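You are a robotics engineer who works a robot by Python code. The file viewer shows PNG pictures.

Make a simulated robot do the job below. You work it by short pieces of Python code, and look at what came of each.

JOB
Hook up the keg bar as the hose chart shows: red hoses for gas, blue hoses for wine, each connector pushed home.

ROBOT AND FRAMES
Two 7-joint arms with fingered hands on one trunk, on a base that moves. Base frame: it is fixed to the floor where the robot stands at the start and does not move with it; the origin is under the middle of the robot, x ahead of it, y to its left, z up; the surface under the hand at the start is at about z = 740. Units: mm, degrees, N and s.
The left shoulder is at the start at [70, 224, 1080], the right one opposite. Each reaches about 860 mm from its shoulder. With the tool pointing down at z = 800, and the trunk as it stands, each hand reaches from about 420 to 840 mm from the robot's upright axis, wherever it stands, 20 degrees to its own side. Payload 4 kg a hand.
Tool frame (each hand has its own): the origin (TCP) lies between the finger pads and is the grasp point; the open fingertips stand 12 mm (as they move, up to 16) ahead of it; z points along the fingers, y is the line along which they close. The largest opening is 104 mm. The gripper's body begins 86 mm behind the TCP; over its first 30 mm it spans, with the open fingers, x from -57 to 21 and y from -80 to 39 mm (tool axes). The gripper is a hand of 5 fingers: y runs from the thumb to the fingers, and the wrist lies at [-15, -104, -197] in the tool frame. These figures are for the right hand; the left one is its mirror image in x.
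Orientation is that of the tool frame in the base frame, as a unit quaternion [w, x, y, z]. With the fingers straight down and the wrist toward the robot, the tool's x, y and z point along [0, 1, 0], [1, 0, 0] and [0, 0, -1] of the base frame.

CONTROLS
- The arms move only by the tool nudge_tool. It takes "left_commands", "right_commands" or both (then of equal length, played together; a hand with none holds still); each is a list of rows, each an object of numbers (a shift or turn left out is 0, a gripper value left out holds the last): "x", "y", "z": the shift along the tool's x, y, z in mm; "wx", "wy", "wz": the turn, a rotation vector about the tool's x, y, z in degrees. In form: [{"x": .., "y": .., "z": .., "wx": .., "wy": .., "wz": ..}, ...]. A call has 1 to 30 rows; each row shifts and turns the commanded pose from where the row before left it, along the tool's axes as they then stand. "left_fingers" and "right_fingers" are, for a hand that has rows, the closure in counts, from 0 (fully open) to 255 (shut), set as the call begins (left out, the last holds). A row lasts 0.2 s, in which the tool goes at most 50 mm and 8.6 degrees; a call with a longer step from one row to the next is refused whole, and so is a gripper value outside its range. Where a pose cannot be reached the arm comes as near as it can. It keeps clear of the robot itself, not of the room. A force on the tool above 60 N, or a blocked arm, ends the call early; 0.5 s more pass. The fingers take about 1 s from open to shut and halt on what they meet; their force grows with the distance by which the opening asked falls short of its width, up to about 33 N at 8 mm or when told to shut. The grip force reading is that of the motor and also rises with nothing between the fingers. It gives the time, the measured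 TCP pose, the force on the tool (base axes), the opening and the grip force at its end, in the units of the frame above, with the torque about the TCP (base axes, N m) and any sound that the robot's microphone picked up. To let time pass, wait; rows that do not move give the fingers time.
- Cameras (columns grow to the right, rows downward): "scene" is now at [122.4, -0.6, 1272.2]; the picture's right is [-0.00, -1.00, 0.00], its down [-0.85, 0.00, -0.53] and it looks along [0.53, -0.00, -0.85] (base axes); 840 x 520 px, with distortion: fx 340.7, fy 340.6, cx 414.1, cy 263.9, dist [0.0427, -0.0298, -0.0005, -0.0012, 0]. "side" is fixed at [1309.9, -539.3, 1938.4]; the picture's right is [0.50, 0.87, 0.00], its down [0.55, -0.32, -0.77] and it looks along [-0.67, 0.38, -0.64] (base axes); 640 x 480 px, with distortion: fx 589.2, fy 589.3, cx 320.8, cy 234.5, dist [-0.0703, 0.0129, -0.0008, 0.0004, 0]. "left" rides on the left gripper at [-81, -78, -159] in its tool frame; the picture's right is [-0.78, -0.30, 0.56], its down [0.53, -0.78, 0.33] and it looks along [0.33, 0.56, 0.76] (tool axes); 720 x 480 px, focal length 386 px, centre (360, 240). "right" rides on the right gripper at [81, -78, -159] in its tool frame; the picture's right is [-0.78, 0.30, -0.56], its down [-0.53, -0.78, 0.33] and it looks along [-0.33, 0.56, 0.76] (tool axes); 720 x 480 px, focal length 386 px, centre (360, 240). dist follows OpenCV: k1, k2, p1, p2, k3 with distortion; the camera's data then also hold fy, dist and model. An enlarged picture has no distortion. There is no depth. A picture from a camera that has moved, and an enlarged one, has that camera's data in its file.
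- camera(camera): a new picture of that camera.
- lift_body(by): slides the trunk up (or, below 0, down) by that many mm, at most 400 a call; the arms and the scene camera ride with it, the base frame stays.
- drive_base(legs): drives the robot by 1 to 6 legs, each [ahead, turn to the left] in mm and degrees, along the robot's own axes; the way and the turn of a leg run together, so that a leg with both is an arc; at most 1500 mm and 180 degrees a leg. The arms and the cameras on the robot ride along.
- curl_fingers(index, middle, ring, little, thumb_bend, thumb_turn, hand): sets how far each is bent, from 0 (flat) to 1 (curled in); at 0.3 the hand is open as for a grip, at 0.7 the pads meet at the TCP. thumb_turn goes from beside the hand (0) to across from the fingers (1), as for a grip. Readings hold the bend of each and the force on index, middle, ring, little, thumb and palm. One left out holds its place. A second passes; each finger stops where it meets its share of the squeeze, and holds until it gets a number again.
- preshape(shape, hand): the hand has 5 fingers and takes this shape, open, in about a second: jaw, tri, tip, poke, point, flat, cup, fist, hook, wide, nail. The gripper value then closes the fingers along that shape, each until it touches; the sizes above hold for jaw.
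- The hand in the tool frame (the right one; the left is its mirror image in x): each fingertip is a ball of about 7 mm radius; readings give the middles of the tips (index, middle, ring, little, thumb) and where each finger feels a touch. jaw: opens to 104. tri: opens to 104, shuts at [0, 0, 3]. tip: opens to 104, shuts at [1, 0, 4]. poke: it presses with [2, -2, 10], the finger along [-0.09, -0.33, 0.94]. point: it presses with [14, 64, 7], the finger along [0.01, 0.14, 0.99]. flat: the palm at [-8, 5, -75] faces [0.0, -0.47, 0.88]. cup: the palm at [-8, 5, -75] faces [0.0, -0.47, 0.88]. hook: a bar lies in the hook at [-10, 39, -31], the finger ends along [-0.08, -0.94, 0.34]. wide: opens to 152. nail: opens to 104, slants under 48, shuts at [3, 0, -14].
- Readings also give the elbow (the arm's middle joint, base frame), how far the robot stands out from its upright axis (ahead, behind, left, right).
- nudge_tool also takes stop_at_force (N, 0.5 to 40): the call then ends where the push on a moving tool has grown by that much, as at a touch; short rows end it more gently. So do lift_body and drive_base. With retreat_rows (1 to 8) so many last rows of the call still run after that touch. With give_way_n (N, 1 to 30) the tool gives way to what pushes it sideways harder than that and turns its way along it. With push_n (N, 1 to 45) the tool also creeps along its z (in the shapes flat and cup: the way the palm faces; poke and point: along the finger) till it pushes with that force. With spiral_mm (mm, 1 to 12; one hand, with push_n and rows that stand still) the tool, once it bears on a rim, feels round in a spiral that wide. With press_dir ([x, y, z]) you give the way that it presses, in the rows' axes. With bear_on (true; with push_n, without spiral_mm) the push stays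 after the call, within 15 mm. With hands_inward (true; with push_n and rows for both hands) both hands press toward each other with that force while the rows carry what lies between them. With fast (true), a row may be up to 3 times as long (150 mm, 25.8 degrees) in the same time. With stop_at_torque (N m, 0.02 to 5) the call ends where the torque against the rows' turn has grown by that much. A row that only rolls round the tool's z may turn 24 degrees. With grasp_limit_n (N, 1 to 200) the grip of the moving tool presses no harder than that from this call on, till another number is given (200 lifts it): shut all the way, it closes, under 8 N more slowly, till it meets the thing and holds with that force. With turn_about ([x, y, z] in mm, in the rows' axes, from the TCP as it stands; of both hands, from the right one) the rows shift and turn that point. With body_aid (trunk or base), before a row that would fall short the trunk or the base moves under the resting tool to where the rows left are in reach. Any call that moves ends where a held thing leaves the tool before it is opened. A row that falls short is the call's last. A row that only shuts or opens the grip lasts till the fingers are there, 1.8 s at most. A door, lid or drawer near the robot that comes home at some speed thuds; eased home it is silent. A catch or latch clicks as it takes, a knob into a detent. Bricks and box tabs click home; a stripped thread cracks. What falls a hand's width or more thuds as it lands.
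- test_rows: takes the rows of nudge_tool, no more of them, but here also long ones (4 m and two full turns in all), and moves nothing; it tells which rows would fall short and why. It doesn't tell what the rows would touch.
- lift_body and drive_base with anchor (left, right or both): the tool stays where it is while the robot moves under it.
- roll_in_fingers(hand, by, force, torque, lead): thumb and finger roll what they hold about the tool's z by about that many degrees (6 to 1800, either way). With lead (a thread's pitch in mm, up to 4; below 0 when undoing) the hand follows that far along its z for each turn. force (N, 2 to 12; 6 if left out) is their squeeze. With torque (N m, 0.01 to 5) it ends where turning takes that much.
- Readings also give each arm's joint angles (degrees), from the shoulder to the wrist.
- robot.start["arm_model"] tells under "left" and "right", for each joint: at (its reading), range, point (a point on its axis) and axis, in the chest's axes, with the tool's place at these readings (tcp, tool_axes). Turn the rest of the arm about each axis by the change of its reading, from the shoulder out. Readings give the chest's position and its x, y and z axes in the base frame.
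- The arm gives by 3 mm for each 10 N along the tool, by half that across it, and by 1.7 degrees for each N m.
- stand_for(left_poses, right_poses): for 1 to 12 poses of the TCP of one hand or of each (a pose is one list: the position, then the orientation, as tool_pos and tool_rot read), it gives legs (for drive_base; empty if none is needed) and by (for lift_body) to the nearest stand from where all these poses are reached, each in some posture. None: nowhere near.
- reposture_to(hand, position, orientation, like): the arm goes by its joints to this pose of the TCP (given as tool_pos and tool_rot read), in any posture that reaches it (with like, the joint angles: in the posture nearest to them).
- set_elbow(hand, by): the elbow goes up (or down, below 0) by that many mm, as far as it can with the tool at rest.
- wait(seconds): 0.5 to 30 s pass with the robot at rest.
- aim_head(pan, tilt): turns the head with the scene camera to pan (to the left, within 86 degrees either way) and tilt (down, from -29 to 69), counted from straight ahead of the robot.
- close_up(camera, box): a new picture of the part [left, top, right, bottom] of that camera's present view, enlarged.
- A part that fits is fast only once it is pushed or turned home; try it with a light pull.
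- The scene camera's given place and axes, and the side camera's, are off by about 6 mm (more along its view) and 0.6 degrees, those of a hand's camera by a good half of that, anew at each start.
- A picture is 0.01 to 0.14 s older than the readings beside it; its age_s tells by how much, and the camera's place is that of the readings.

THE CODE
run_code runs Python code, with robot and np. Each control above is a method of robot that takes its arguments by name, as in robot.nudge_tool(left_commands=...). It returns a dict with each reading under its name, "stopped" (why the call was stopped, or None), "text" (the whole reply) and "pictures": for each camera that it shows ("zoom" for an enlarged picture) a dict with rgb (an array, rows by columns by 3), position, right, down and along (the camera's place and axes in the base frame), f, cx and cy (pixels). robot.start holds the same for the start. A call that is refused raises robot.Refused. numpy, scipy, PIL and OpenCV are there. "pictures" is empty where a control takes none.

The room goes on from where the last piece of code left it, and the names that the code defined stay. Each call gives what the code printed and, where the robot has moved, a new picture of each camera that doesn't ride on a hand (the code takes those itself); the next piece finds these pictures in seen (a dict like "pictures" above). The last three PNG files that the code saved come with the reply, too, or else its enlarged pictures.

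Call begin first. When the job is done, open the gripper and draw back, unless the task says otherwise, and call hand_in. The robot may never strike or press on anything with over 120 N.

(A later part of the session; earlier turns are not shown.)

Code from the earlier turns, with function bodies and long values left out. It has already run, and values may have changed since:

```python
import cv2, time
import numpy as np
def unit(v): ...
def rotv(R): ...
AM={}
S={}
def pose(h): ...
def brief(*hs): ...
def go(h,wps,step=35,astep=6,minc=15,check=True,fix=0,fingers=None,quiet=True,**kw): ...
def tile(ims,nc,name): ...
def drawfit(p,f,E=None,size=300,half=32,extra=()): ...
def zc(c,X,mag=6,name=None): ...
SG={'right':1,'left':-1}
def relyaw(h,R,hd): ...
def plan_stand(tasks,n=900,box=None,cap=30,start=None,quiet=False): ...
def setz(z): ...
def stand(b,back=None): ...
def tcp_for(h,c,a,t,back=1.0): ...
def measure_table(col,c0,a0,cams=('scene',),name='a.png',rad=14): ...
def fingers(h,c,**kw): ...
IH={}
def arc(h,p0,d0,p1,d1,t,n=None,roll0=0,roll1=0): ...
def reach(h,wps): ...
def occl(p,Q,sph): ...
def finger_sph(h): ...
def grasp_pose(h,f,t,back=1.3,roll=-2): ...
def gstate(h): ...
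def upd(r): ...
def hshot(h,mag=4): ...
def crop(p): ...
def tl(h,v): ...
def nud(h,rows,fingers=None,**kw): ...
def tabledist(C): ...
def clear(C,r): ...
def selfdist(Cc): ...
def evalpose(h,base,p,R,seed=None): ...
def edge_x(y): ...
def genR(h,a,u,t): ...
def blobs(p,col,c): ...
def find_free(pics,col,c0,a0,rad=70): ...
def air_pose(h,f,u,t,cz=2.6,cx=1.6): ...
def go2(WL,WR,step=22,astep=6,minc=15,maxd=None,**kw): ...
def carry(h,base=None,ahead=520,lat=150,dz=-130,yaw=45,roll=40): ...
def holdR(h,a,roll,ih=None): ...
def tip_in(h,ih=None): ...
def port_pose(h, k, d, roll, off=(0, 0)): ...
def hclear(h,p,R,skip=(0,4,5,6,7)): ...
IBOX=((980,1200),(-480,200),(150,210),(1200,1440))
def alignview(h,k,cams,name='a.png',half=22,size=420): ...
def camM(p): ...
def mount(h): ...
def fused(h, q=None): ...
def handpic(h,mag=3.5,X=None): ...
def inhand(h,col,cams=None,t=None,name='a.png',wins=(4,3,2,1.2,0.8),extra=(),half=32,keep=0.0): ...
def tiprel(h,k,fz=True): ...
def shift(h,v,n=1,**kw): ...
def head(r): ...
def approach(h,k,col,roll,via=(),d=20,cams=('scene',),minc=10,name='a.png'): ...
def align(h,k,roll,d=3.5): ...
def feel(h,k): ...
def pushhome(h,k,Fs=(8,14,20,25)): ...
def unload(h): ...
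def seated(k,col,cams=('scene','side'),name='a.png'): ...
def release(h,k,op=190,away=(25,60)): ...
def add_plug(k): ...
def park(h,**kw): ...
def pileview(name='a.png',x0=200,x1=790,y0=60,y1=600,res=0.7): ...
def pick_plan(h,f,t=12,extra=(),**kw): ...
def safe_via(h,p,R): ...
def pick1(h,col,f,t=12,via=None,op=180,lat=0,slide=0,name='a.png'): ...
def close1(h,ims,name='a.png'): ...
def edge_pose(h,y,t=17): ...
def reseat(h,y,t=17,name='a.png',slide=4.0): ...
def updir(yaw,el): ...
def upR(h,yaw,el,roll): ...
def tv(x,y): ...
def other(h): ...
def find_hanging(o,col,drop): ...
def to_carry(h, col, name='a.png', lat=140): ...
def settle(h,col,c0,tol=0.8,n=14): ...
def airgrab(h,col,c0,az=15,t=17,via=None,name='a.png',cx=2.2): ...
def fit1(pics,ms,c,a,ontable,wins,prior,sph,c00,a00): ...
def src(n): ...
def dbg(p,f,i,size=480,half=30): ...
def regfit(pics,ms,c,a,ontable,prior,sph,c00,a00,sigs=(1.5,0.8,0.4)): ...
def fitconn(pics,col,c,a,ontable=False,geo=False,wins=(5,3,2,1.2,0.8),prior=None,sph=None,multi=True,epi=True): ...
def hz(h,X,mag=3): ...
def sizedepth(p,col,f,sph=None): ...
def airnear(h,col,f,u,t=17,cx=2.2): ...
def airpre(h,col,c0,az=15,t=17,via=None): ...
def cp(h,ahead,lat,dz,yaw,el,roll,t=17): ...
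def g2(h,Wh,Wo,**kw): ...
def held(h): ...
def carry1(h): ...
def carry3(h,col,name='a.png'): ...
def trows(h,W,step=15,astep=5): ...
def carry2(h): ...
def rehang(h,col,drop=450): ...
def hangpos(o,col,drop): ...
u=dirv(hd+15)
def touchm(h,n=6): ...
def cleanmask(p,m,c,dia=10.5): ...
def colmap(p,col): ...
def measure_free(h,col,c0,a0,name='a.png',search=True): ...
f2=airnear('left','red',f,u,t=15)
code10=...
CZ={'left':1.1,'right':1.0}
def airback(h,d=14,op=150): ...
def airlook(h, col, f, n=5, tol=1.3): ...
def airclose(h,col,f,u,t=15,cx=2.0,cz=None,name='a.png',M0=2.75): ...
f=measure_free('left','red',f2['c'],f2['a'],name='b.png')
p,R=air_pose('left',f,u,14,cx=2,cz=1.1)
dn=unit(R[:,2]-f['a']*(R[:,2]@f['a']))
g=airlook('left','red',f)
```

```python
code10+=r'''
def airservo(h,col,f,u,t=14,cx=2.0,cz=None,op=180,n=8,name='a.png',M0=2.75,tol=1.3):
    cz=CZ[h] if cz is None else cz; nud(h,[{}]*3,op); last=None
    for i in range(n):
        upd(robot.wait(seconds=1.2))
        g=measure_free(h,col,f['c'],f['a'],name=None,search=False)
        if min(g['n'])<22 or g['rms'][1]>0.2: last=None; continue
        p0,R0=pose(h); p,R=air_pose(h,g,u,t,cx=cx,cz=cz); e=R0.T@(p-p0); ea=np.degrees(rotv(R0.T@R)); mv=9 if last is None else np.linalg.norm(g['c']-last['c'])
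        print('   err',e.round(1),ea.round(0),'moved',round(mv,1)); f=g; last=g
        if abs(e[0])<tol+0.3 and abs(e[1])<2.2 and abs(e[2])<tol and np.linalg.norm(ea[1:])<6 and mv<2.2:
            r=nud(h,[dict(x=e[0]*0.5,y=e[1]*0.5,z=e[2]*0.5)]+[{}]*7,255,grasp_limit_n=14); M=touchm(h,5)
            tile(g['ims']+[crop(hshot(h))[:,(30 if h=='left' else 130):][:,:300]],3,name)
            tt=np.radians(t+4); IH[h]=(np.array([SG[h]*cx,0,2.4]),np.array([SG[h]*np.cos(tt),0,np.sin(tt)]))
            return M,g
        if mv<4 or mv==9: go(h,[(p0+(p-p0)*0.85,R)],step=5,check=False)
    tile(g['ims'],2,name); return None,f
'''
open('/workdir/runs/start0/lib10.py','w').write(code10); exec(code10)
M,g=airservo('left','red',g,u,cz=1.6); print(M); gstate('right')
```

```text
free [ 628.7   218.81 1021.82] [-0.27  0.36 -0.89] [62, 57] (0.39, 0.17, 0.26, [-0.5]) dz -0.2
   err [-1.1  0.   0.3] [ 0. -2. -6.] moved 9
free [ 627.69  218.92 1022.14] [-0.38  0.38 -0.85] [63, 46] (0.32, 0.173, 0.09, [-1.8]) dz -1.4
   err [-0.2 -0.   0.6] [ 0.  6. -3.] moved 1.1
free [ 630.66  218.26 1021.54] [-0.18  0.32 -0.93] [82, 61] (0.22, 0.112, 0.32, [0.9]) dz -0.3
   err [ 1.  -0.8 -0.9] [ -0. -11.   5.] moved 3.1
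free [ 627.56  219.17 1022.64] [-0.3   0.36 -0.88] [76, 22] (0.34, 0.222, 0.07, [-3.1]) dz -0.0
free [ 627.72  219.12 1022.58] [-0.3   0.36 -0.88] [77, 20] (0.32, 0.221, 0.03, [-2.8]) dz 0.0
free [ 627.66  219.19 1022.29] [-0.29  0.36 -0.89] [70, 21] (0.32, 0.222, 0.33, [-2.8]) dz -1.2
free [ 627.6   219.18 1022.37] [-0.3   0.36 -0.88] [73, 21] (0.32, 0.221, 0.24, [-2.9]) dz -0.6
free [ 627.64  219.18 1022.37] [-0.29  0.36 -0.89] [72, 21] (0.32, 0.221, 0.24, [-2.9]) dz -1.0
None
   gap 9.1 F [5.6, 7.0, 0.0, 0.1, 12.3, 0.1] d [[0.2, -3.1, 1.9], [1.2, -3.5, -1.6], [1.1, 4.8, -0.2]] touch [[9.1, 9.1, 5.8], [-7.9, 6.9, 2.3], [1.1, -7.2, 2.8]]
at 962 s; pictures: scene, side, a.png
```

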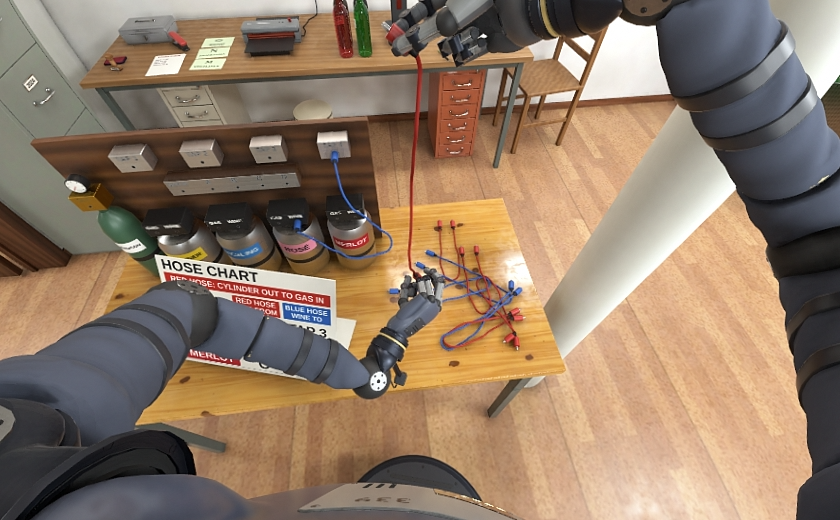

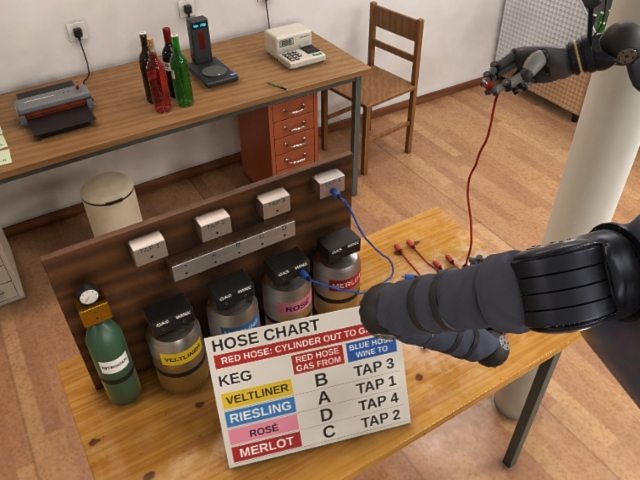

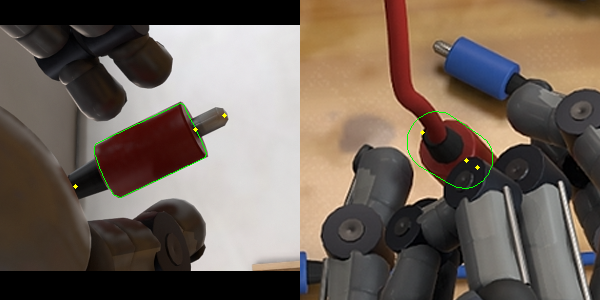

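```python
code10+=r'''
def touchgrab(h,col,f,u,t=14,cx=2.0,cz=None,tries=4,M0=2.8,name='a.png',tol=0.6):
    cz=CZ[h] if cz is None else cz; p,R=air_pose(h,f,u,t,cx=cx,cz=cz); S[h+'_tool_pos']=fused(h)[0].tolist(); ims=[]; ok=False
    go(h,[(p,R)],step=7,check=False); cr=lambda:crop(hshot(h))[:,(0 if h=='left' else 130):][:,:380]
    for k in range(tries):
        nud(h,[{}]*2,190); ims.append(cr())
        r=nud(h,[{}]*6,255,grasp_limit_n=12); M=touchm(h,5); ims.append(cr())
        if M is None: break
        if abs(M-M0)<tol: ok=True; break
        if k==tries-1: break
        d=float(np.clip((M-M0)/0.85,-2.2,2.2)); nud(h,[{}]*3,185)
        nud(h,[dict(x=-SG[h]*0.3*d,z=d)]+[{}]*2); print('   regrip',round(d,1)); upd(robot.wait(seconds=2.5))
    tile(ims,4 if len(ims)>2 else 2,name)
    tt=np.radians(t+4); IH[h]=(np.array([SG[h]*cx,0,2.4]),np.array([SG[h]*np.cos(tt),0,np.sin(tt)]))
    return ok and held(h)
'''
open('/workdir/runs/start0/lib10.py','w').write(code10); exec(code10)
fa=dict(c=np.array([629.8,218.6,1022.0]),a=unit([-0.27,0.33,-0.9]))
print(touchgrab('left','red',fa,u,cz=2.0)); gstate('right')
```

```text
touch z [-2.2  1.9 -0.1] M -0.15 dz [-6.3 -1.3 -1.9] dx [ 1.  -0.2  1.9] x [-7.9  8.3  0.8] y [ 7.   5.2 -7. ] gap 9.4 F [2.3, 4.3, 6.2]
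   regrip -2.2
   no touch
False
   gap 8.6 F [5.3, 7.2, 0.0, 0.0, 12.3, 0.0] d [[-0.7, -4.3, 0.1], [0.4, -4.2, -1.3], [0.8, 6.4, -0.6]] touch [[7.9, 9.0, 5.2], [-8.4, 7.1, 2.7], [0.4, -5.3, 2.1]]
at 979 s; pictures: scene, side, a.png
```

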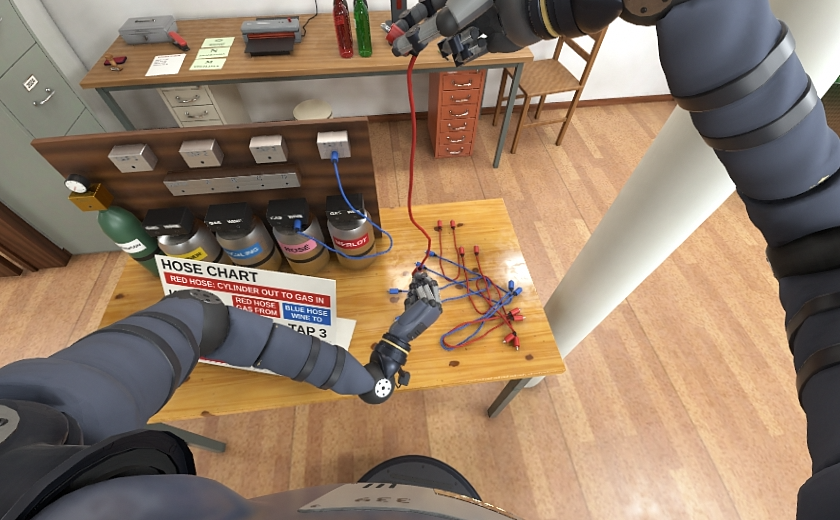

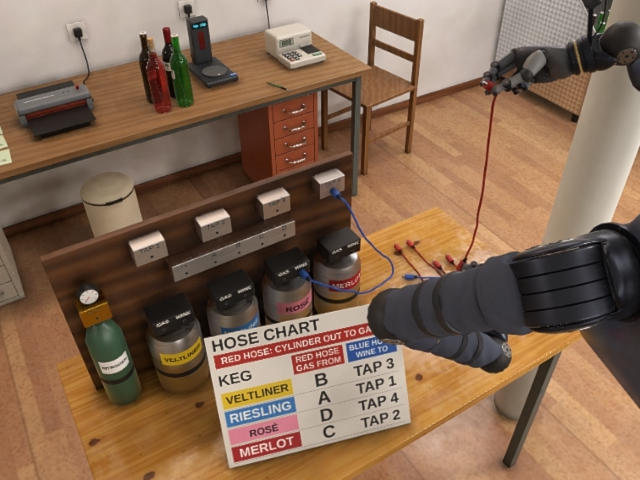

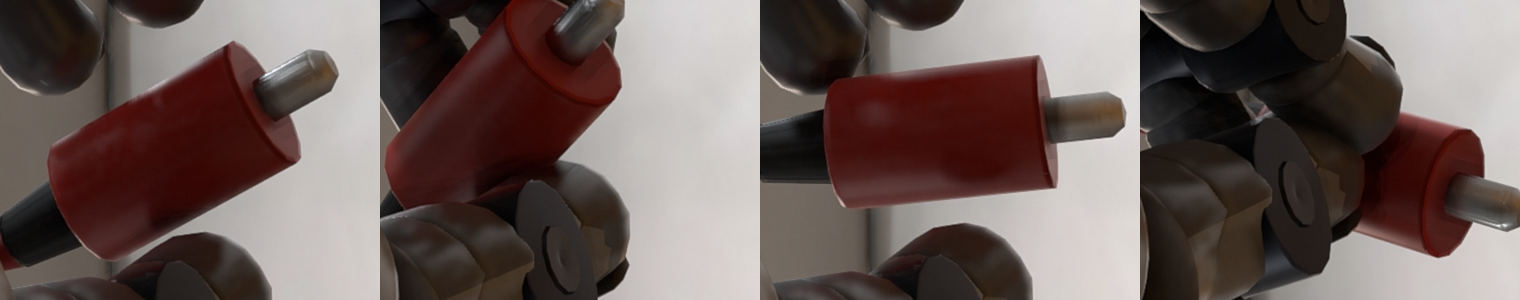

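```python
airback('left',45); upd(robot.wait(seconds=15)); c0=np.array([625,218,1022.]); settle('left','red',c0)
f=measure_free('left','red',c0,[-0.2,0,-0.95],name='b.png'); gstate('right')
```

```text
settled after 2
free [ 621.86  217.76 1022.24] [-0.31 -0.22 -0.92] [69, 75] (0.29, 0.124, 0.17, [0.2]) dz 2.9
   gap 9.1 F [4.8, 7.1, 0.0, 0.0, 11.6, 0.0] d [[-0.4, -4.6, 0.6], [1.8, -3.9, -1.0], [0.2, 4.6, -1.1]] touch [[9.2, 8.3, 4.9], [-8.9, 6.7, 2.3], [-0.2, -7.1, 1.6]]
at 1000 s; pictures: scene, side, b.png
```

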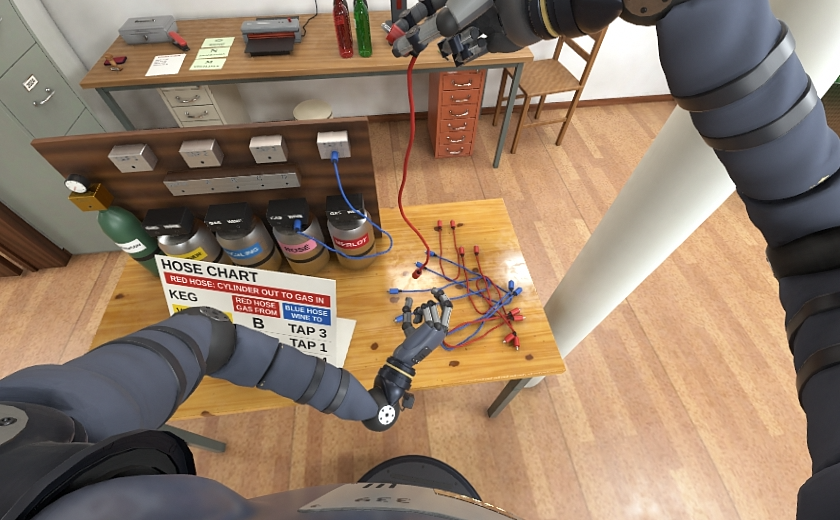

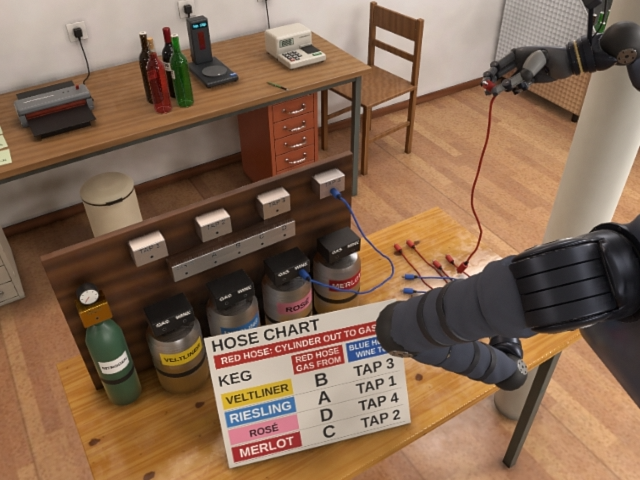

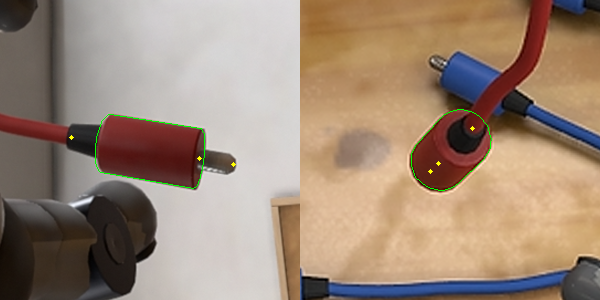

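```python
p,R=air_pose('left',f,u,15,cx=2,cz=1.6); dn=unit(R[:,2]-f['a']*(R[:,2]@f['a']))
go('left',[(p-dn*35,R),(p-dn*13,R)],step=10)
g=airlook('left','red',f); tile(g['ims'],2,'b.png')
if g['ok']: print(touchgrab('left','red',g,u,t=15,cz=1.7,tries=1,tol=0.8))
brief('left'); gstate('right')
```

```text
free [ 620.84  217.4  1021.16] [-0.33 -0.23 -0.92] [63, 75] (0.17, 0.098, 0.22, [0.6]) dz -0.8
free [ 620.78  217.25 1021.27] [-0.33 -0.22 -0.92] [64, 75] (0.25, 0.09, 1.32, [0.8]) dz -0.6
   no touch
False
t 1011.7 stopped None base [1140.7  160.3  166.3 1434.2]
  left [623.1, 219.2, 1023.8] [0.728, -0.078, -0.675, 0.088] F [-0.1, -0.4, -1.2] gap 0.1 grip 10.8 q [50.0, 27.0, -116.0, 95.0, -56.0, -71.0, 21.0]
   gap 9.1 F [4.8, 7.1, 0.0, 0.0, 11.8, 0.0] d [[-0.1, -5.0, 0.9], [2.2, -3.6, -1.3], [-0.4, 4.7, -0.9]] touch [[9.5, 7.9, 5.2], [-8.5, 7.0, 2.0], [-0.8, -7.0, 1.8]]
at 1012 s; pictures: scene, side, b.png, a.png
```

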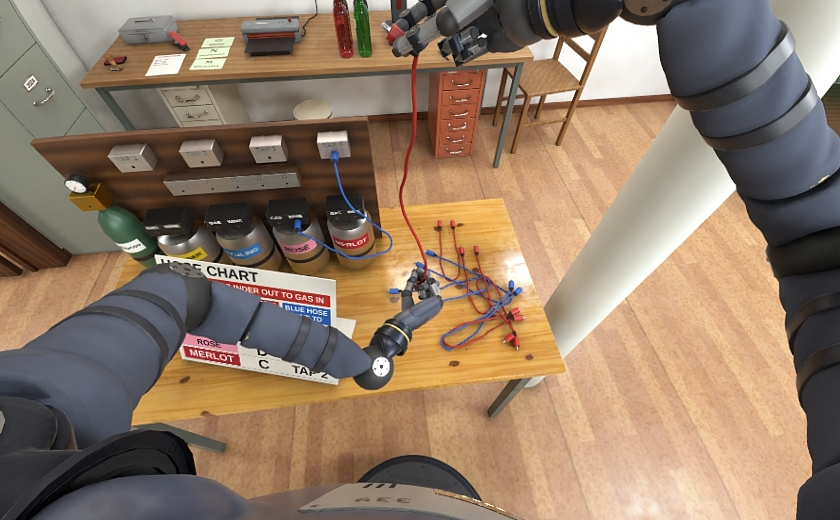

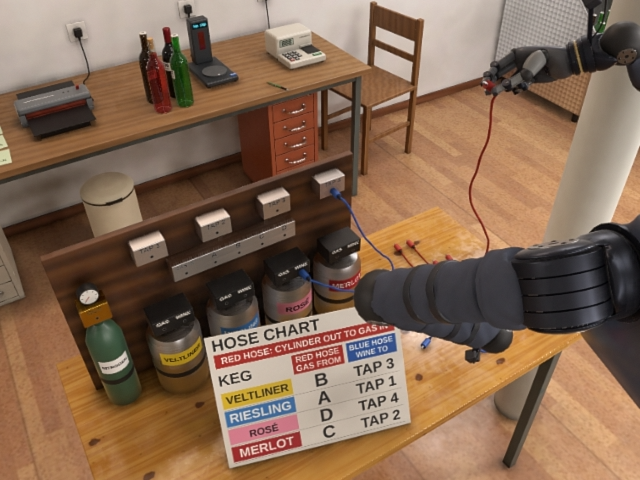

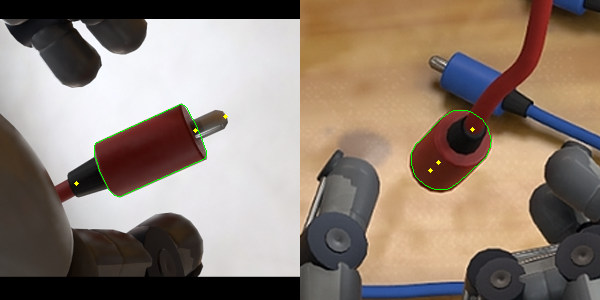

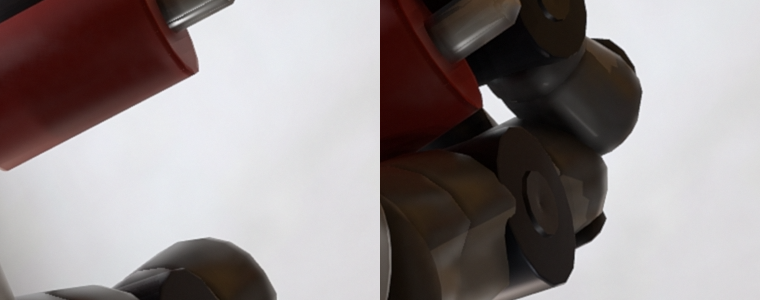

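```python
airback('left',40,op=130); upd(robot.wait(seconds=15)); c0=np.array([625,218,1022.]); settle('left','red',c0)
f=measure_free('left','red',c0,[-0.2,0,-0.95],name=None)
p,R=air_pose('left',f,u,15,cx=2,cz=1.6); dn=unit(R[:,2]-f['a']*(R[:,2]@f['a'])); ims=[]
def snap(tag):
    q=zc('scene',f['c'],mag=6); im=drawfit(q,f,size=220,half=45); cv2.putText(im,'%s t%.1f'%(tag,S['t']),(2,14),0,0.45,(255,255,255),1); ims.append(im)
    print(tag,S['t'],S['right_tool_pos'],S['chest position'],S['left_force'],[round(v) for v in S['left_joint angles']],[round(v) for v in S['right_joint angles']])
snap('start')
for d in (35,24,13,8,4,0):
    go('left',[(p-dn*d,R)],step=7,check=False); snap(str(d))
for i in range(3): nud('left',[{}]*2); snap('w')
nud('left',[{}]*2,190); snap('190'); nud('left',[{}]*2); snap('w')
tile(ims,6,'a.png')
```

```text
settled after 2
free [ 629.54  220.17 1021.58] [-0.29  0.26 -0.92] [76, 72] (0.31, 0.113, 0.11, [0.4]) dz 1.7
start 1032.8 [624.5, 202.5, 1470.6] [1140.7, 160.3, 1433.8] [0.1, -0.4, -0.2] [46, 26, -118, 96, -58, -76, 20] [76, 25, -49, 108, 69, -66, 96]
35 1034.3 [624.5, 202.6, 1470.6] [1140.7, 160.3, 1434.6] [-0.1, 0.5, 0.0] [40, 23, -115, 86, -74, -83, 51] [76, 25, -49, 108, 69, -66, 96]
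24 1035.1 [624.1, 202.5, 1470.4] [1140.4, 159.9, 1432.5] [0.0, -0.1, 0.3] [42, 23, -116, 86, -73, -83, 52] [77, 25, -49, 108, 69, -66, 96]
13 1036.0 [624.5, 202.4, 1470.6] [1140.8, 159.8, 1432.6] [-0.9, -0.2, -0.3] [43, 24, -115, 86, -73, -82, 53] [77, 25, -49, 108, 69, -66, 96]
8 1036.7 [624.4, 202.3, 1470.6] [1140.7, 159.7, 1432.6] [0.4, 0.2, -0.5] [43, 24, -115, 86, -72, -81, 52] [77, 25, -49, 108, 69, -66, 96]
4 1037.4 [624.3, 202.4, 1470.5] [1140.7, 159.8, 1432.6] [0.0, -0.3, -0.1] [44, 25, -115, 86, -72, -81, 53] [77, 25, -49, 108, 69, -66, 96]
0 1038.0 [624.4, 202.5, 1470.5] [1140.7, 159.9, 1432.6] [0.1, 0.4, 0.4] [44, 25, -115, 86, -72, -80, 54] [77, 25, -49, 108, 69, -66, 96]
w 1038.5 [624.4, 202.4, 1470.5] [1140.8, 159.8, 1432.6] [-0.4, -0.5, 0.0] [44, 25, -115, 86, -72, -80, 54] [77, 25, -49, 108, 69, -66, 96]
w 1039.0 [624.5, 202.4, 1470.6] [1140.8, 159.8, 1432.6] [0.4, 0.7, 0.1] [44, 25, -115, 86, -72, -80, 54] [77, 25, -49, 108, 69, -66, 96]
w 1039.6 [624.5, 202.5, 1470.6] [1140.8, 159.8, 1432.6] [-0.2, 0.3, 0.2] [44, 25, -115, 86, -72, -80, 54] [77, 25, -49, 108, 69, -66, 96]
190 1041.0 [624.5, 202.5, 1470.6] [1140.8, 159.9, 1432.6] [1.0, -0.9, 0.0] [44, 25, -115, 86, -72, -80, 54] [77, 25, -49, 108, 69, -66, 96]
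w 1041.9 [624.5, 202.5, 1470.6] [1140.8, 159.9, 1432.6] [-0.4, -0.3, -0.5] [44, 25, -115, 86, -72, -80, 54] [77, 25, -49, 108, 69, -66, 96]
at 1042 s; pictures: scene, side, a.png
```

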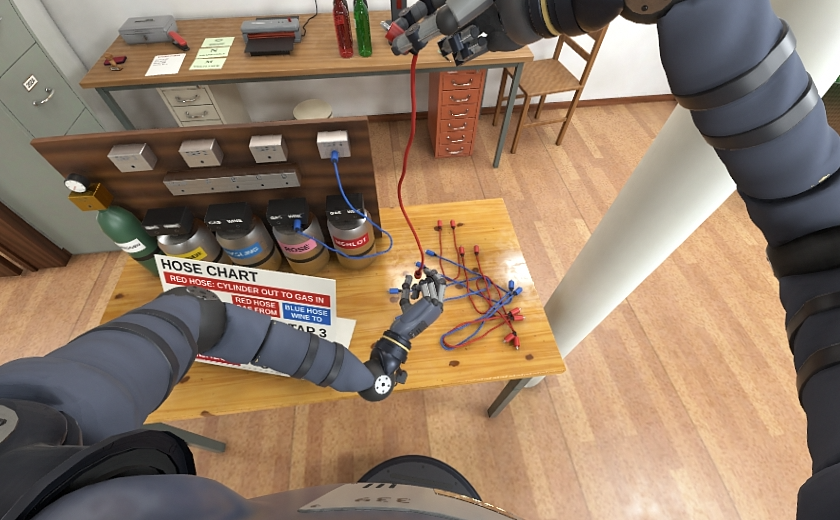

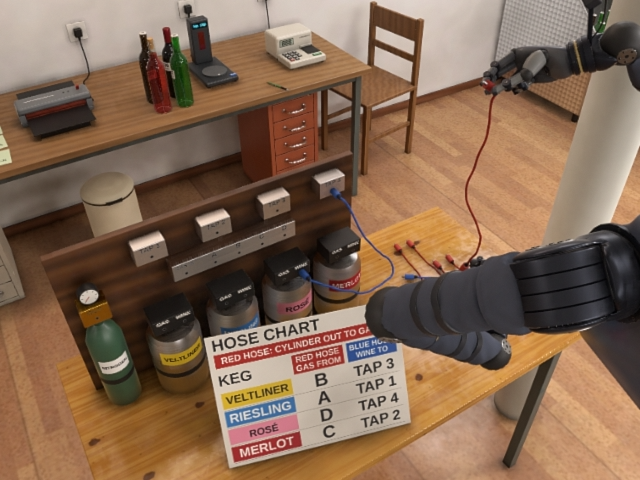

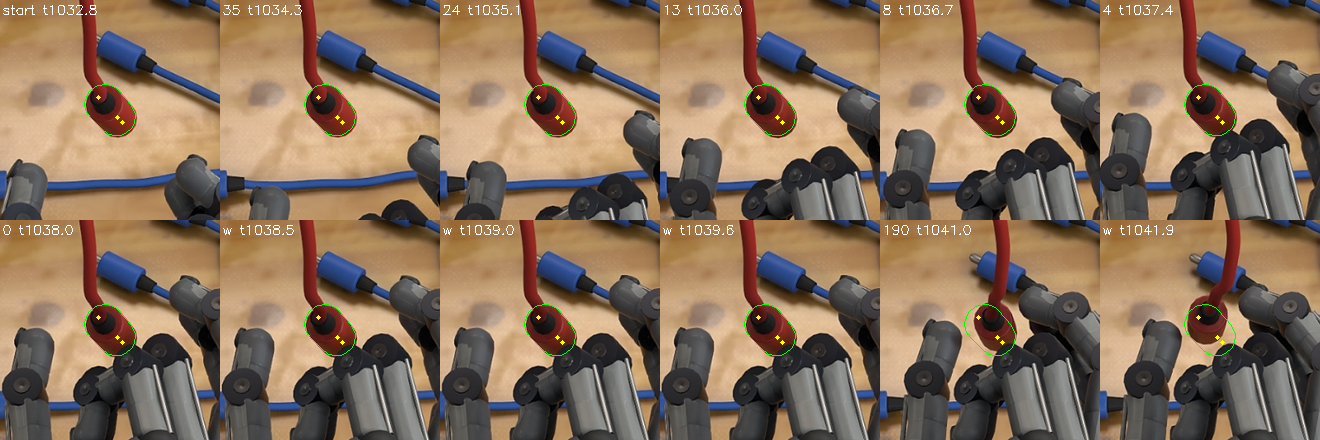

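```python
code10+=r'''
CZ={'left':1.6,'right':1.2}
def snapgrab(h,col,f,u,t=15,cx=2.0,cz=None,name='a.png',M0=2.8,tol=0.8,N=14):
    cz=CZ[h] if cz is None else cz; p,R=air_pose(h,f,u,t,cx=cx,cz=cz); S[h+'_tool_pos']=fused(h)[0].tolist()
    go(h,[(p,R)],step=7,check=False); cr=lambda:crop(hshot(h))[:,(0 if h=='left' else 130):][:,:380]; ims=[cr()]
    r=nud(h,[{}]*7,255,grasp_limit_n=N); M=touchm(h,5); ims.append(cr()); tile(ims,2,name)
    tt=np.radians(t+4); IH[h]=(np.array([SG[h]*cx,0,2.4]),np.array([SG[h]*np.cos(tt),0,np.sin(tt)]))
    return M is not None and abs(M-M0)<tol and held(h)
def airtry(h,col,f,u,t=15,cz=None,name='a.png'):
    p,R=air_pose(h,f,u,t,cx=2,cz=1.6); dn=unit(R[:,2]-f['a']*(R[:,2]@f['a']))
    go(h,[(p-dn*30,R),(p-dn*13,R)],step=10); g=airlook(h,col,f); tile(g['ims'],2,'b.png')
    return g['ok'] and snapgrab(h,col,g,u,t=t,cz=cz,name=name)
'''
open('/workdir/runs/start0/lib10.py','w').write(code10); exec(code10)
airback('left',30,op=155); upd(robot.wait(seconds=8)); c0=np.array([625,218,1022.]); settle('left','red',c0)
f=measure_free('left','red',c0,[-0.3,0,-0.95],name=None)
print(airtry('left','red',f,u)); gstate('right')
```

```text
settled after 2
free [ 624.34  219.73 1023.04] [-0.46  0.04 -0.89] [71, 76] (0.3, 0.118, 0.45, [0.8]) dz 0.0
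free [ 623.88  220.04 1022.49] [-0.47  0.06 -0.88] [48, 75] (0.21, 0.12, 0.28, [0.7]) dz -1.2
free [ 623.72  220.05 1022.61] [-0.48  0.05 -0.88] [49, 76] (0.23, 0.119, 0.35, [0.6]) dz -1.6
   touch z [2.7 1.7 1.1] M 1.83 dz [-0.9 -0.7 -1.2] dx [-0.4  0.2 -0.1] x [-8.3  8.3 -0.7] y [ 3.9  5.2 -8.9] gap 8.6 F [7.2, 5.7, 12.9]
False
   gap 8.1 F [4.8, 7.3, 0.0, 0.0, 11.9, 0.0] d [[0.0, -5.3, 0.6], [1.0, -3.6, -1.5], [1.0, 5.4, -1.4]] touch [[8.9, 7.6, 5.5], [-7.6, 6.7, 2.3], [0.6, -6.3, 1.3]]
at 1065 s; pictures: scene, side, b.png, a.png
```

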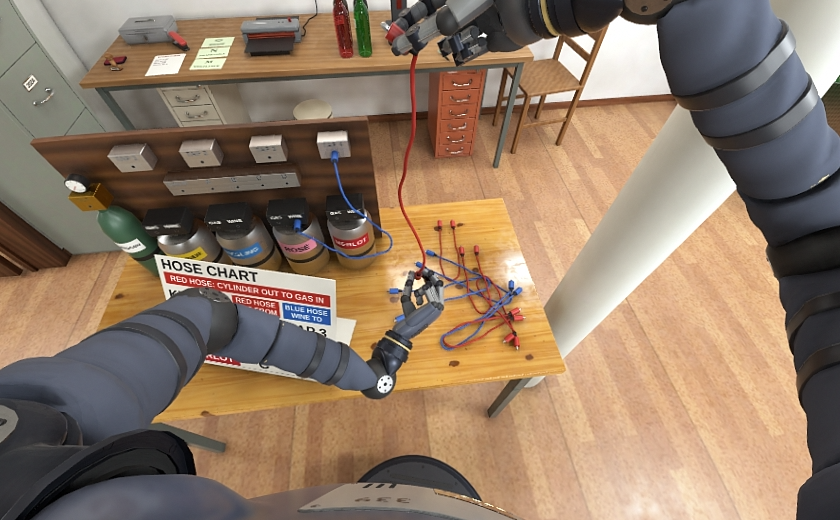

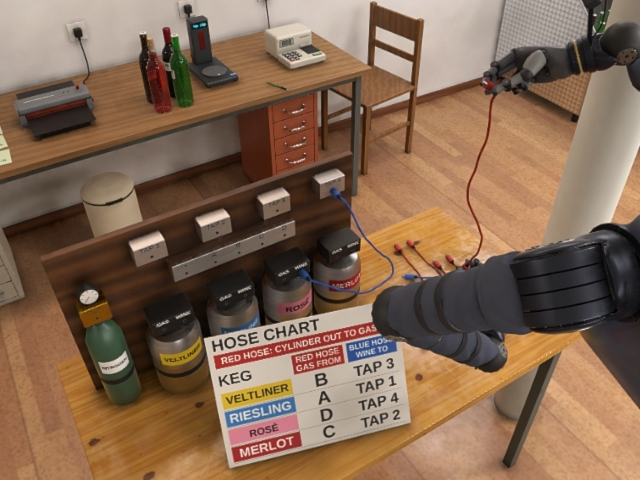

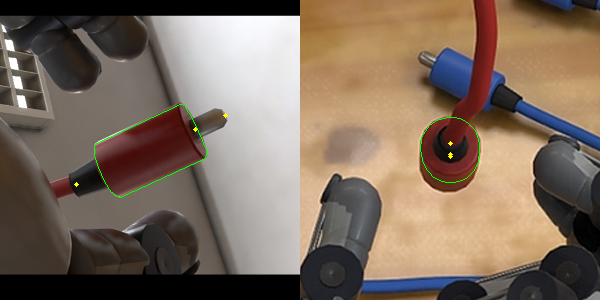

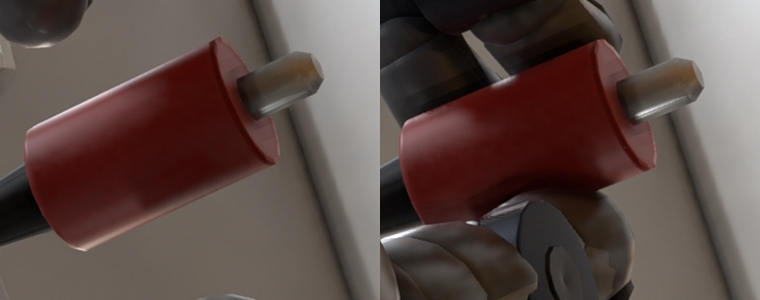

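```python
code10+=r'''
def colmap(p,col):
    if 'mask' in p: return p['mask']
    im=np.asarray(p['rgb']).astype(np.float32); R_,G_,B_=im[...,0],im[...,1],im[...,2]
    if col=='blue': v=(B_-R_)/(B_+R_+25); m=(v-0.10)/0.22
    else:
        v=(R_-G_)/(R_+G_+25); w=(G_-B_)/(R_+25); m=(v-0.55*np.maximum(w,0)-0.13)/0.15
        m=np.maximum(m,np.minimum((v-0.08)/0.14,(0.085-w)/0.04))
    return np.clip(m,0,1)
'''
open('/workdir/runs/start0/lib10.py','w').write(code10); exec(code10)
airback('left',25,op=155); upd(robot.wait(seconds=6)); settle('left','red',c0)
f=measure_free('left','red',c0,[-0.35,0,-0.93],name=None)
P2=f['pics']; tile([dbg(P2[0],f,0,size=360),dbg(P2[1],f,1,size=360)]+[drawfit(dict(p,rgb=np.dstack([colmap(p,'red')*255]*3)),f,size=360,half=30) for p in P2],4,'a.png')
```

```text
settled after 2
free [ 623.09  219.58 1021.52] [-0.37 -0.14 -0.92] [83, 74] (0.34, 0.149, 0.11, [0.0]) dz 1.1
at 1076 s; pictures: scene, side, a.png
```

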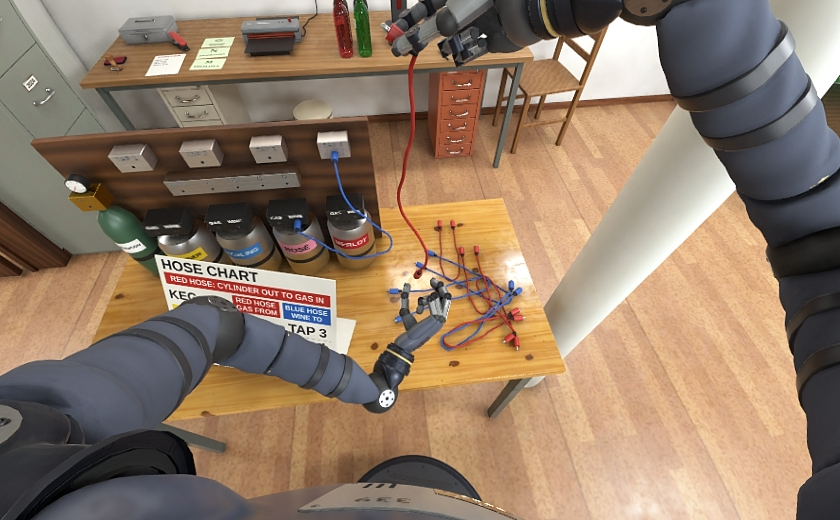

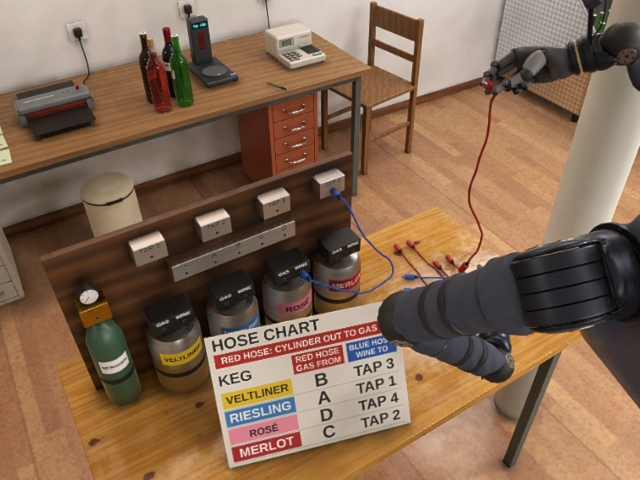

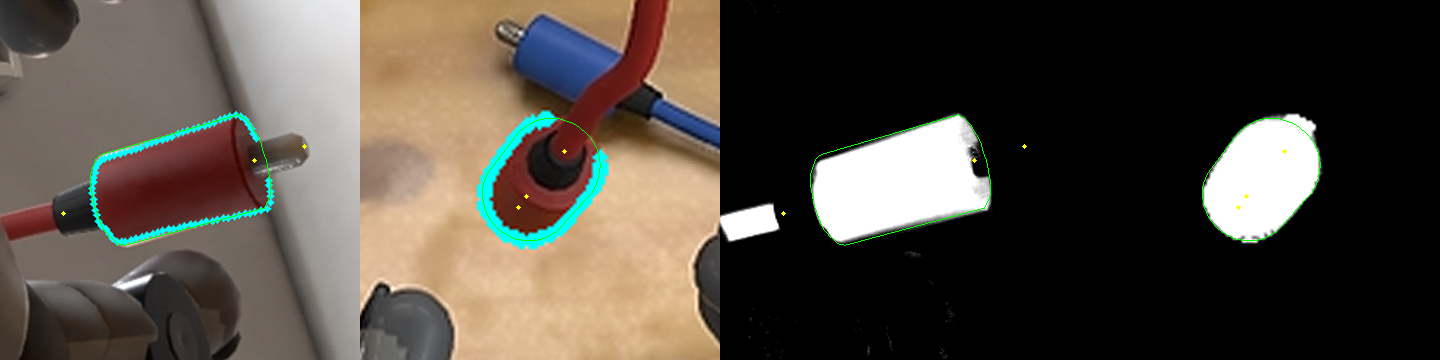

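```python
print(airtry('left','red',f,u,t=17,cz=2.0)); gstate('right')
```

```text
free [ 623.75  218.61 1023.17] [-0.36 -0.13 -0.92] [70, 74] (0.13, 0.081, 0.07, [1.2]) dz 1.3
free [ 623.76  218.63 1023.04] [-0.36 -0.13 -0.92] [70, 73] (0.12, 0.081, 0.05, [1.2]) dz 1.6
   touch z [4.2 1.3 3.1] M 2.86 dz [ 0.  -1.3 -0.1] dx [ 0.6 -1.  -0. ] x [-8.8  7.  -0. ] y [ 5.9  6.3 -8.8] gap 10.3 F [7.2, 5.4, 13.1]
True
   gap 8.1 F [4.8, 7.3, 0.0, 0.0, 11.7, 0.1] d [[-0.8, -5.0, 1.0], [-0.4, -2.7, -1.3], [0.7, 5.0, -0.5]] touch [[8.1, 7.9, 5.9], [-9.0, 7.6, 2.5], [0.3, -6.7, 2.2]]
at 1085 s; pictures: scene, side, b.png, a.png
```

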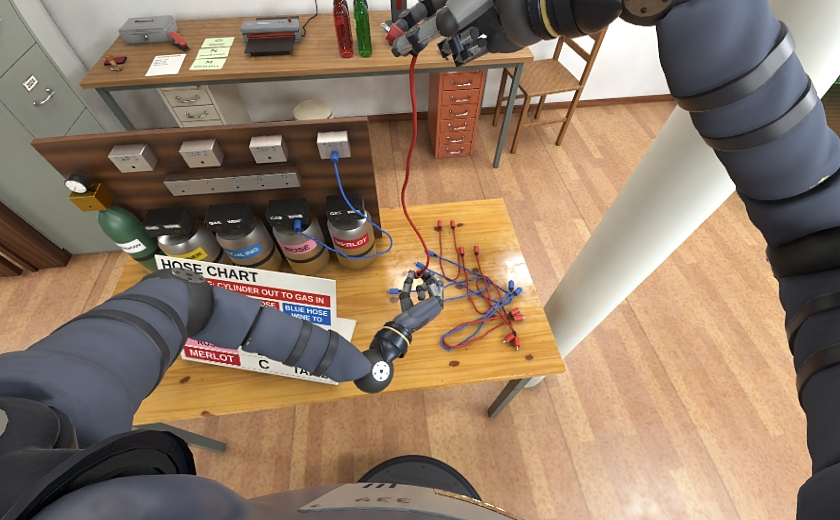

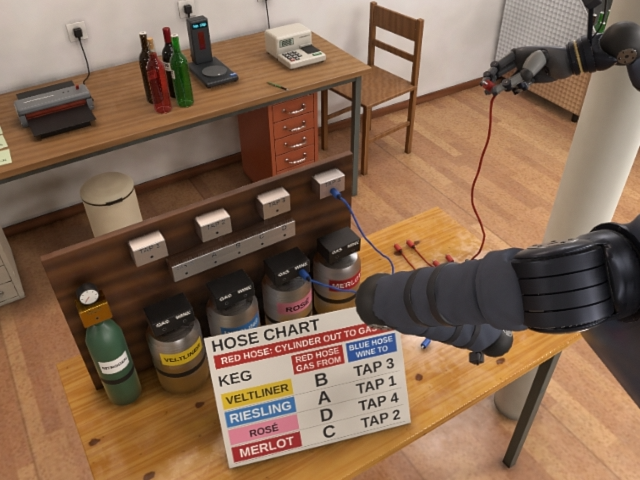

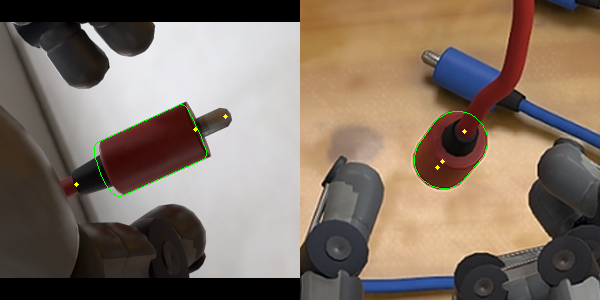

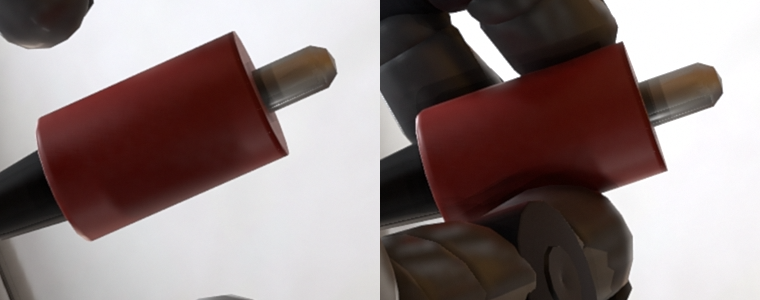

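```python
code10+=r'''
def tocarry(h,col):
    for fn in (carry1,carry2):
        r=fn(h); touchm('left',2); touchm('right',2)
        if r['stopped'] or not(held('left') and held('right')) or max(np.linalg.norm(S[k+'_force']) for k in SG)>2.8: print('PROBLEM',fn.__name__,S['left_force'],S['right_force']); return False
    return carry3(h,col)
'''
open('/workdir/runs/start0/lib10.py','w').write(code10); exec(code10)
print(tocarry('left','red'))
```

```text
touch z [3.8 1.2 3. ] M 2.68 dz [ 0.1 -2.9 -0.2] dx [ 0.7 -0.8 -0.6] x [-8.8  8.2 -0.6] y [ 6.3  5.9 -9.1] gap 9.7 F [7.6, 4.9, 13.0]
   touch z [5.5 1.8 2.8] M 3.35 dz [ 0.9 -2.   0. ] dx [0.2 0.7 0.4] x [ 9.1 -7.9  0. ] y [ 8.1  7.2 -6.6] gap 7.7 F [6.2, 6.0, 12.2]
   touch z [4.1 0.8 2.8] M 2.58 dz [-0.4 -1.6  0.6] dx [-0.2 -1.4  0. ] x [-7.9  7.1 -0.4] y [ 5.1  5.6 -8.9] gap 10.0 F [8.5, 5.2, 13.5]
   touch z [4.9 1.8 2. ] M 2.92 dz [ 0.3 -1.9 -0.7] dx [0.2 1.2 0.6] x [ 9.  -7.4  0.2] y [ 8.   6.6 -6.9] gap 7.7 F [6.2, 5.9, 12.1]
   gap 10.2 F [8.5, 5.2, 0.0, 0.0, 13.7, 0.1] d [[0.0, -4.2, -1.0], [-1.5, -4.8, -2.0], [1.0, 4.3, 0.2]] touch [[-7.7, 5.5, 3.5], [7.0, 5.4, 0.5], [0.3, -9.3, 1.8]]
   gap 7.7 F [6.3, 5.9, 0.0, 0.0, 12.1, 0.1] d [[-0.4, -5.2, 0.3], [0.6, -3.2, -1.4], [0.8, 5.3, -0.4]] touch [[8.5, 7.9, 4.9], [-8.0, 7.1, 2.4], [0.4, -6.4, 2.3]]
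left c [-3.17 -1.5   0.56] tilt 24.4 yaw -5.2 tip [-23.08  -3.51   9.59] [52, 16] (0.27, 0.057, 0.34, [-0.2])
right c [3.72 0.57 2.23] tilt 25.7 yaw -3.0 tip [23.47 -0.58 11.74] [56, 21] (0.24, 0.05, 0.37, [-0.5])
True
at 1105 s; pictures: scene, side, a.png
```

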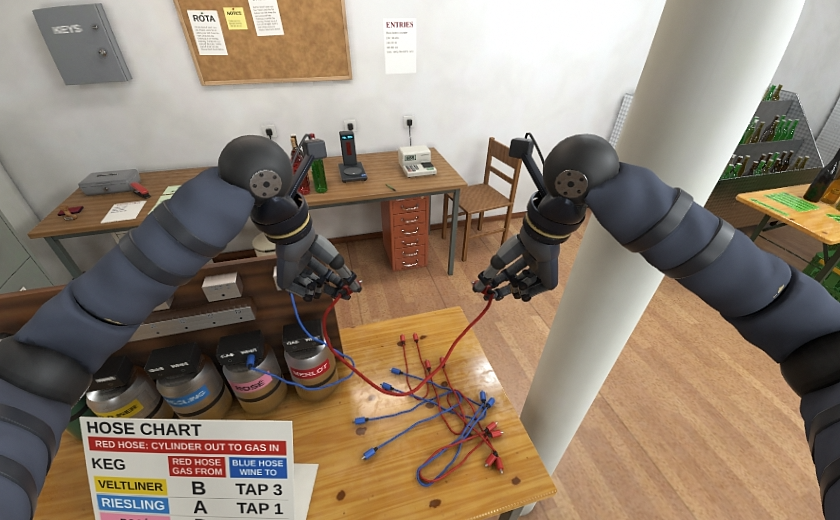

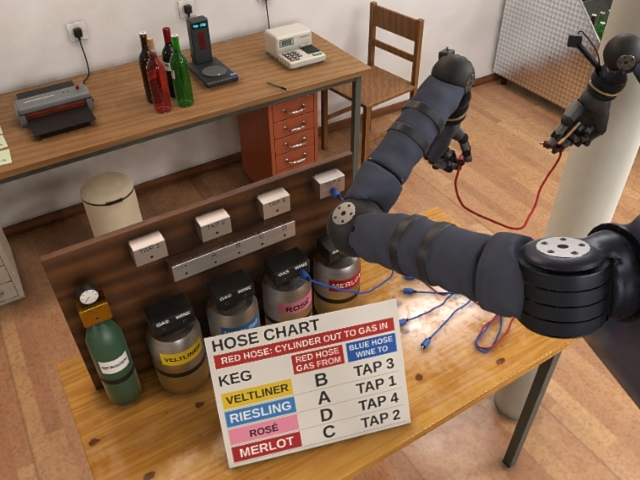

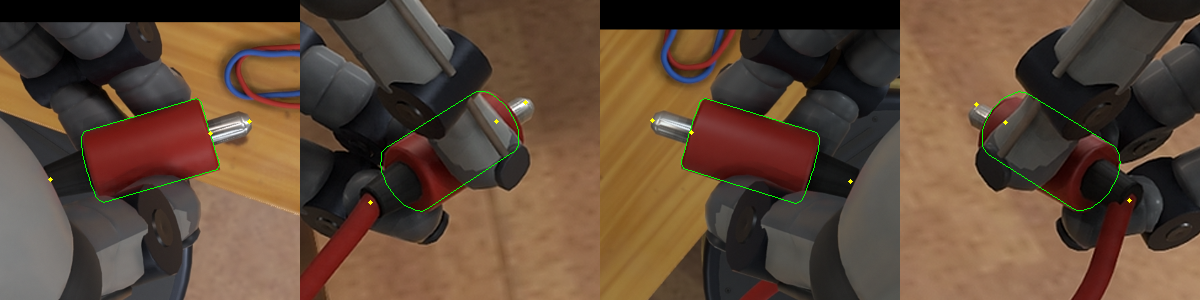

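```python
print(IBOX)
for ro in (20,30,40): print(ro,hclear('right',*port_pose('right','D',-8.7,ro)),hclear('left',*port_pose('left','RoG',-8.7,ro)))
tasks=[('right',*port_pose('right','D',-8,40)),('right',*port_pose('right','D',80,40)),('left',*port_pose('left','RoG',-8,40)),('left',*port_pose('left','RoG',50,40,off=(0,60)))]
bb,sc=plan_stand(tasks,box=IBOX,cap=26)
```

```text
((980, 1200), (-480, 200), (150, 210), (1200, 1440))
20 {'bar': (15, 1), 'chart': (166, 17), 'plugs': (65, 14)} {'bar': (12, 1), 'chart': (64, 17), 'plugs': (19, 1)}
30 {'bar': (15, 1), 'chart': (165, 17), 'plugs': (60, 14)} {'bar': (12, 1), 'chart': (64, 19), 'plugs': (25, 1)}
40 {'bar': (15, 1), 'chart': (163, 17), 'plugs': (57, 10)} {'bar': (13, 1), 'chart': (59, 19), 'plugs': (30, 1)}
here -60 stand [1001.  -29.  191. 1425.] 18.3 [(18, [43, 7, -42, 72, 19, -89, 154]), (19, [91, 17, -126, 93, 66, -56, -153]), (18, [47, 7, -66, 65, 33, -73, 153]), (20, [34, 9, -50, 89, 21, -93, 149])]
at 1105 s; pictures: none, as the robot has not moved
```

```python
print(AM['right']['rng'].tolist())
for rr,rl in ((50,40),(60,50),(50,50),(30,40)):
    tasks=[('right',*port_pose('right','D',-8,rr)),('right',*port_pose('right','D',60,rr)),('left',*port_pose('left','RoG',-8,rl)),('left',*port_pose('left','RoG',40,rl,off=(0,60)))]
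    print(rr,rl,hclear('right',*port_pose('right','D',-8.7,rr)),hclear('left',*port_pose('left','RoG',-8.7,rl))); bb,sc=plan_stand(tasks,box=IBOX,cap=26,n=600)
```

```text
[[-66.0, 170.0], [-23.0, 147.0], [-147.0, 147.0], [2.0, 144.0], [-164.0, 164.0], [-115.0, 115.0], [-172.0, 172.0]]
50 40 {'bar': (15, 1), 'chart': (161, 17), 'plugs': (53, 10)} {'bar': (13, 1), 'chart': (59, 19), 'plugs': (30, 1)}
here -60 stand [ 989.   -8.  193. 1411.] 19.3 [(19, [36, 8, -33, 80, 20, -87, 153]), (22, [90, 23, -124, 96, 63, -48, -150]), (20, [47, 9, -66, 70, 34, -76, 152]), (21, [38, 11, -54, 90, 26, -93, 151])]
60 50 {'bar': (15, 1), 'chart': (160, 17), 'plugs': (48, 20)} {'bar': (13, 1), 'chart': (56, 19), 'plugs': (36, 1)}
here -60 stand [ 980. -252.  160. 1304.] 25.9 [(26, [82, 15, -92, 66, 92, -57, 139]), (29, [55, 18, -54, 87, 60, -82, 143]), (26, [91, 25, -118, 97, 68, -55, -146]), (32, [95, 28, -112, 109, 68, -66, -140])]
50 50 {'bar': (15, 1), 'chart': (161, 17), 'plugs': (53, 10)} {'bar': (13, 1), 'chart': (56, 19), 'plugs': (36, 1)}
here -60 stand [ 980. -274.  161. 1317.] 26 [(27, [82, 16, -92, 68, 82, -62, 143]), (28, [58, 21, -59, 88, 55, -85, 144]), (26, [91, 19, -121, 91, 70, -53, -146]), (33, [95, 22, -114, 104, 69, -63, -139])]
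30 40 {'bar': (15, 1), 'chart': (165, 17), 'plugs': (60, 14)} {'bar': (13, 1), 'chart': (59, 19), 'plugs': (30, 1)}
here -60 stand [1061.  -75.  185. 1376.] 15.9 [(16, [68, 5, -72, 51, 43, -83, 155]), (16, [53, 8, -55, 74, 25, -98, 156]), (16, [57, 5, -69, 57, 41, -74, 155]), (18, [47, 7, -52, 79, 28, -94, 154])]
at 1105 s; pictures: none, as the robot has not moved
```

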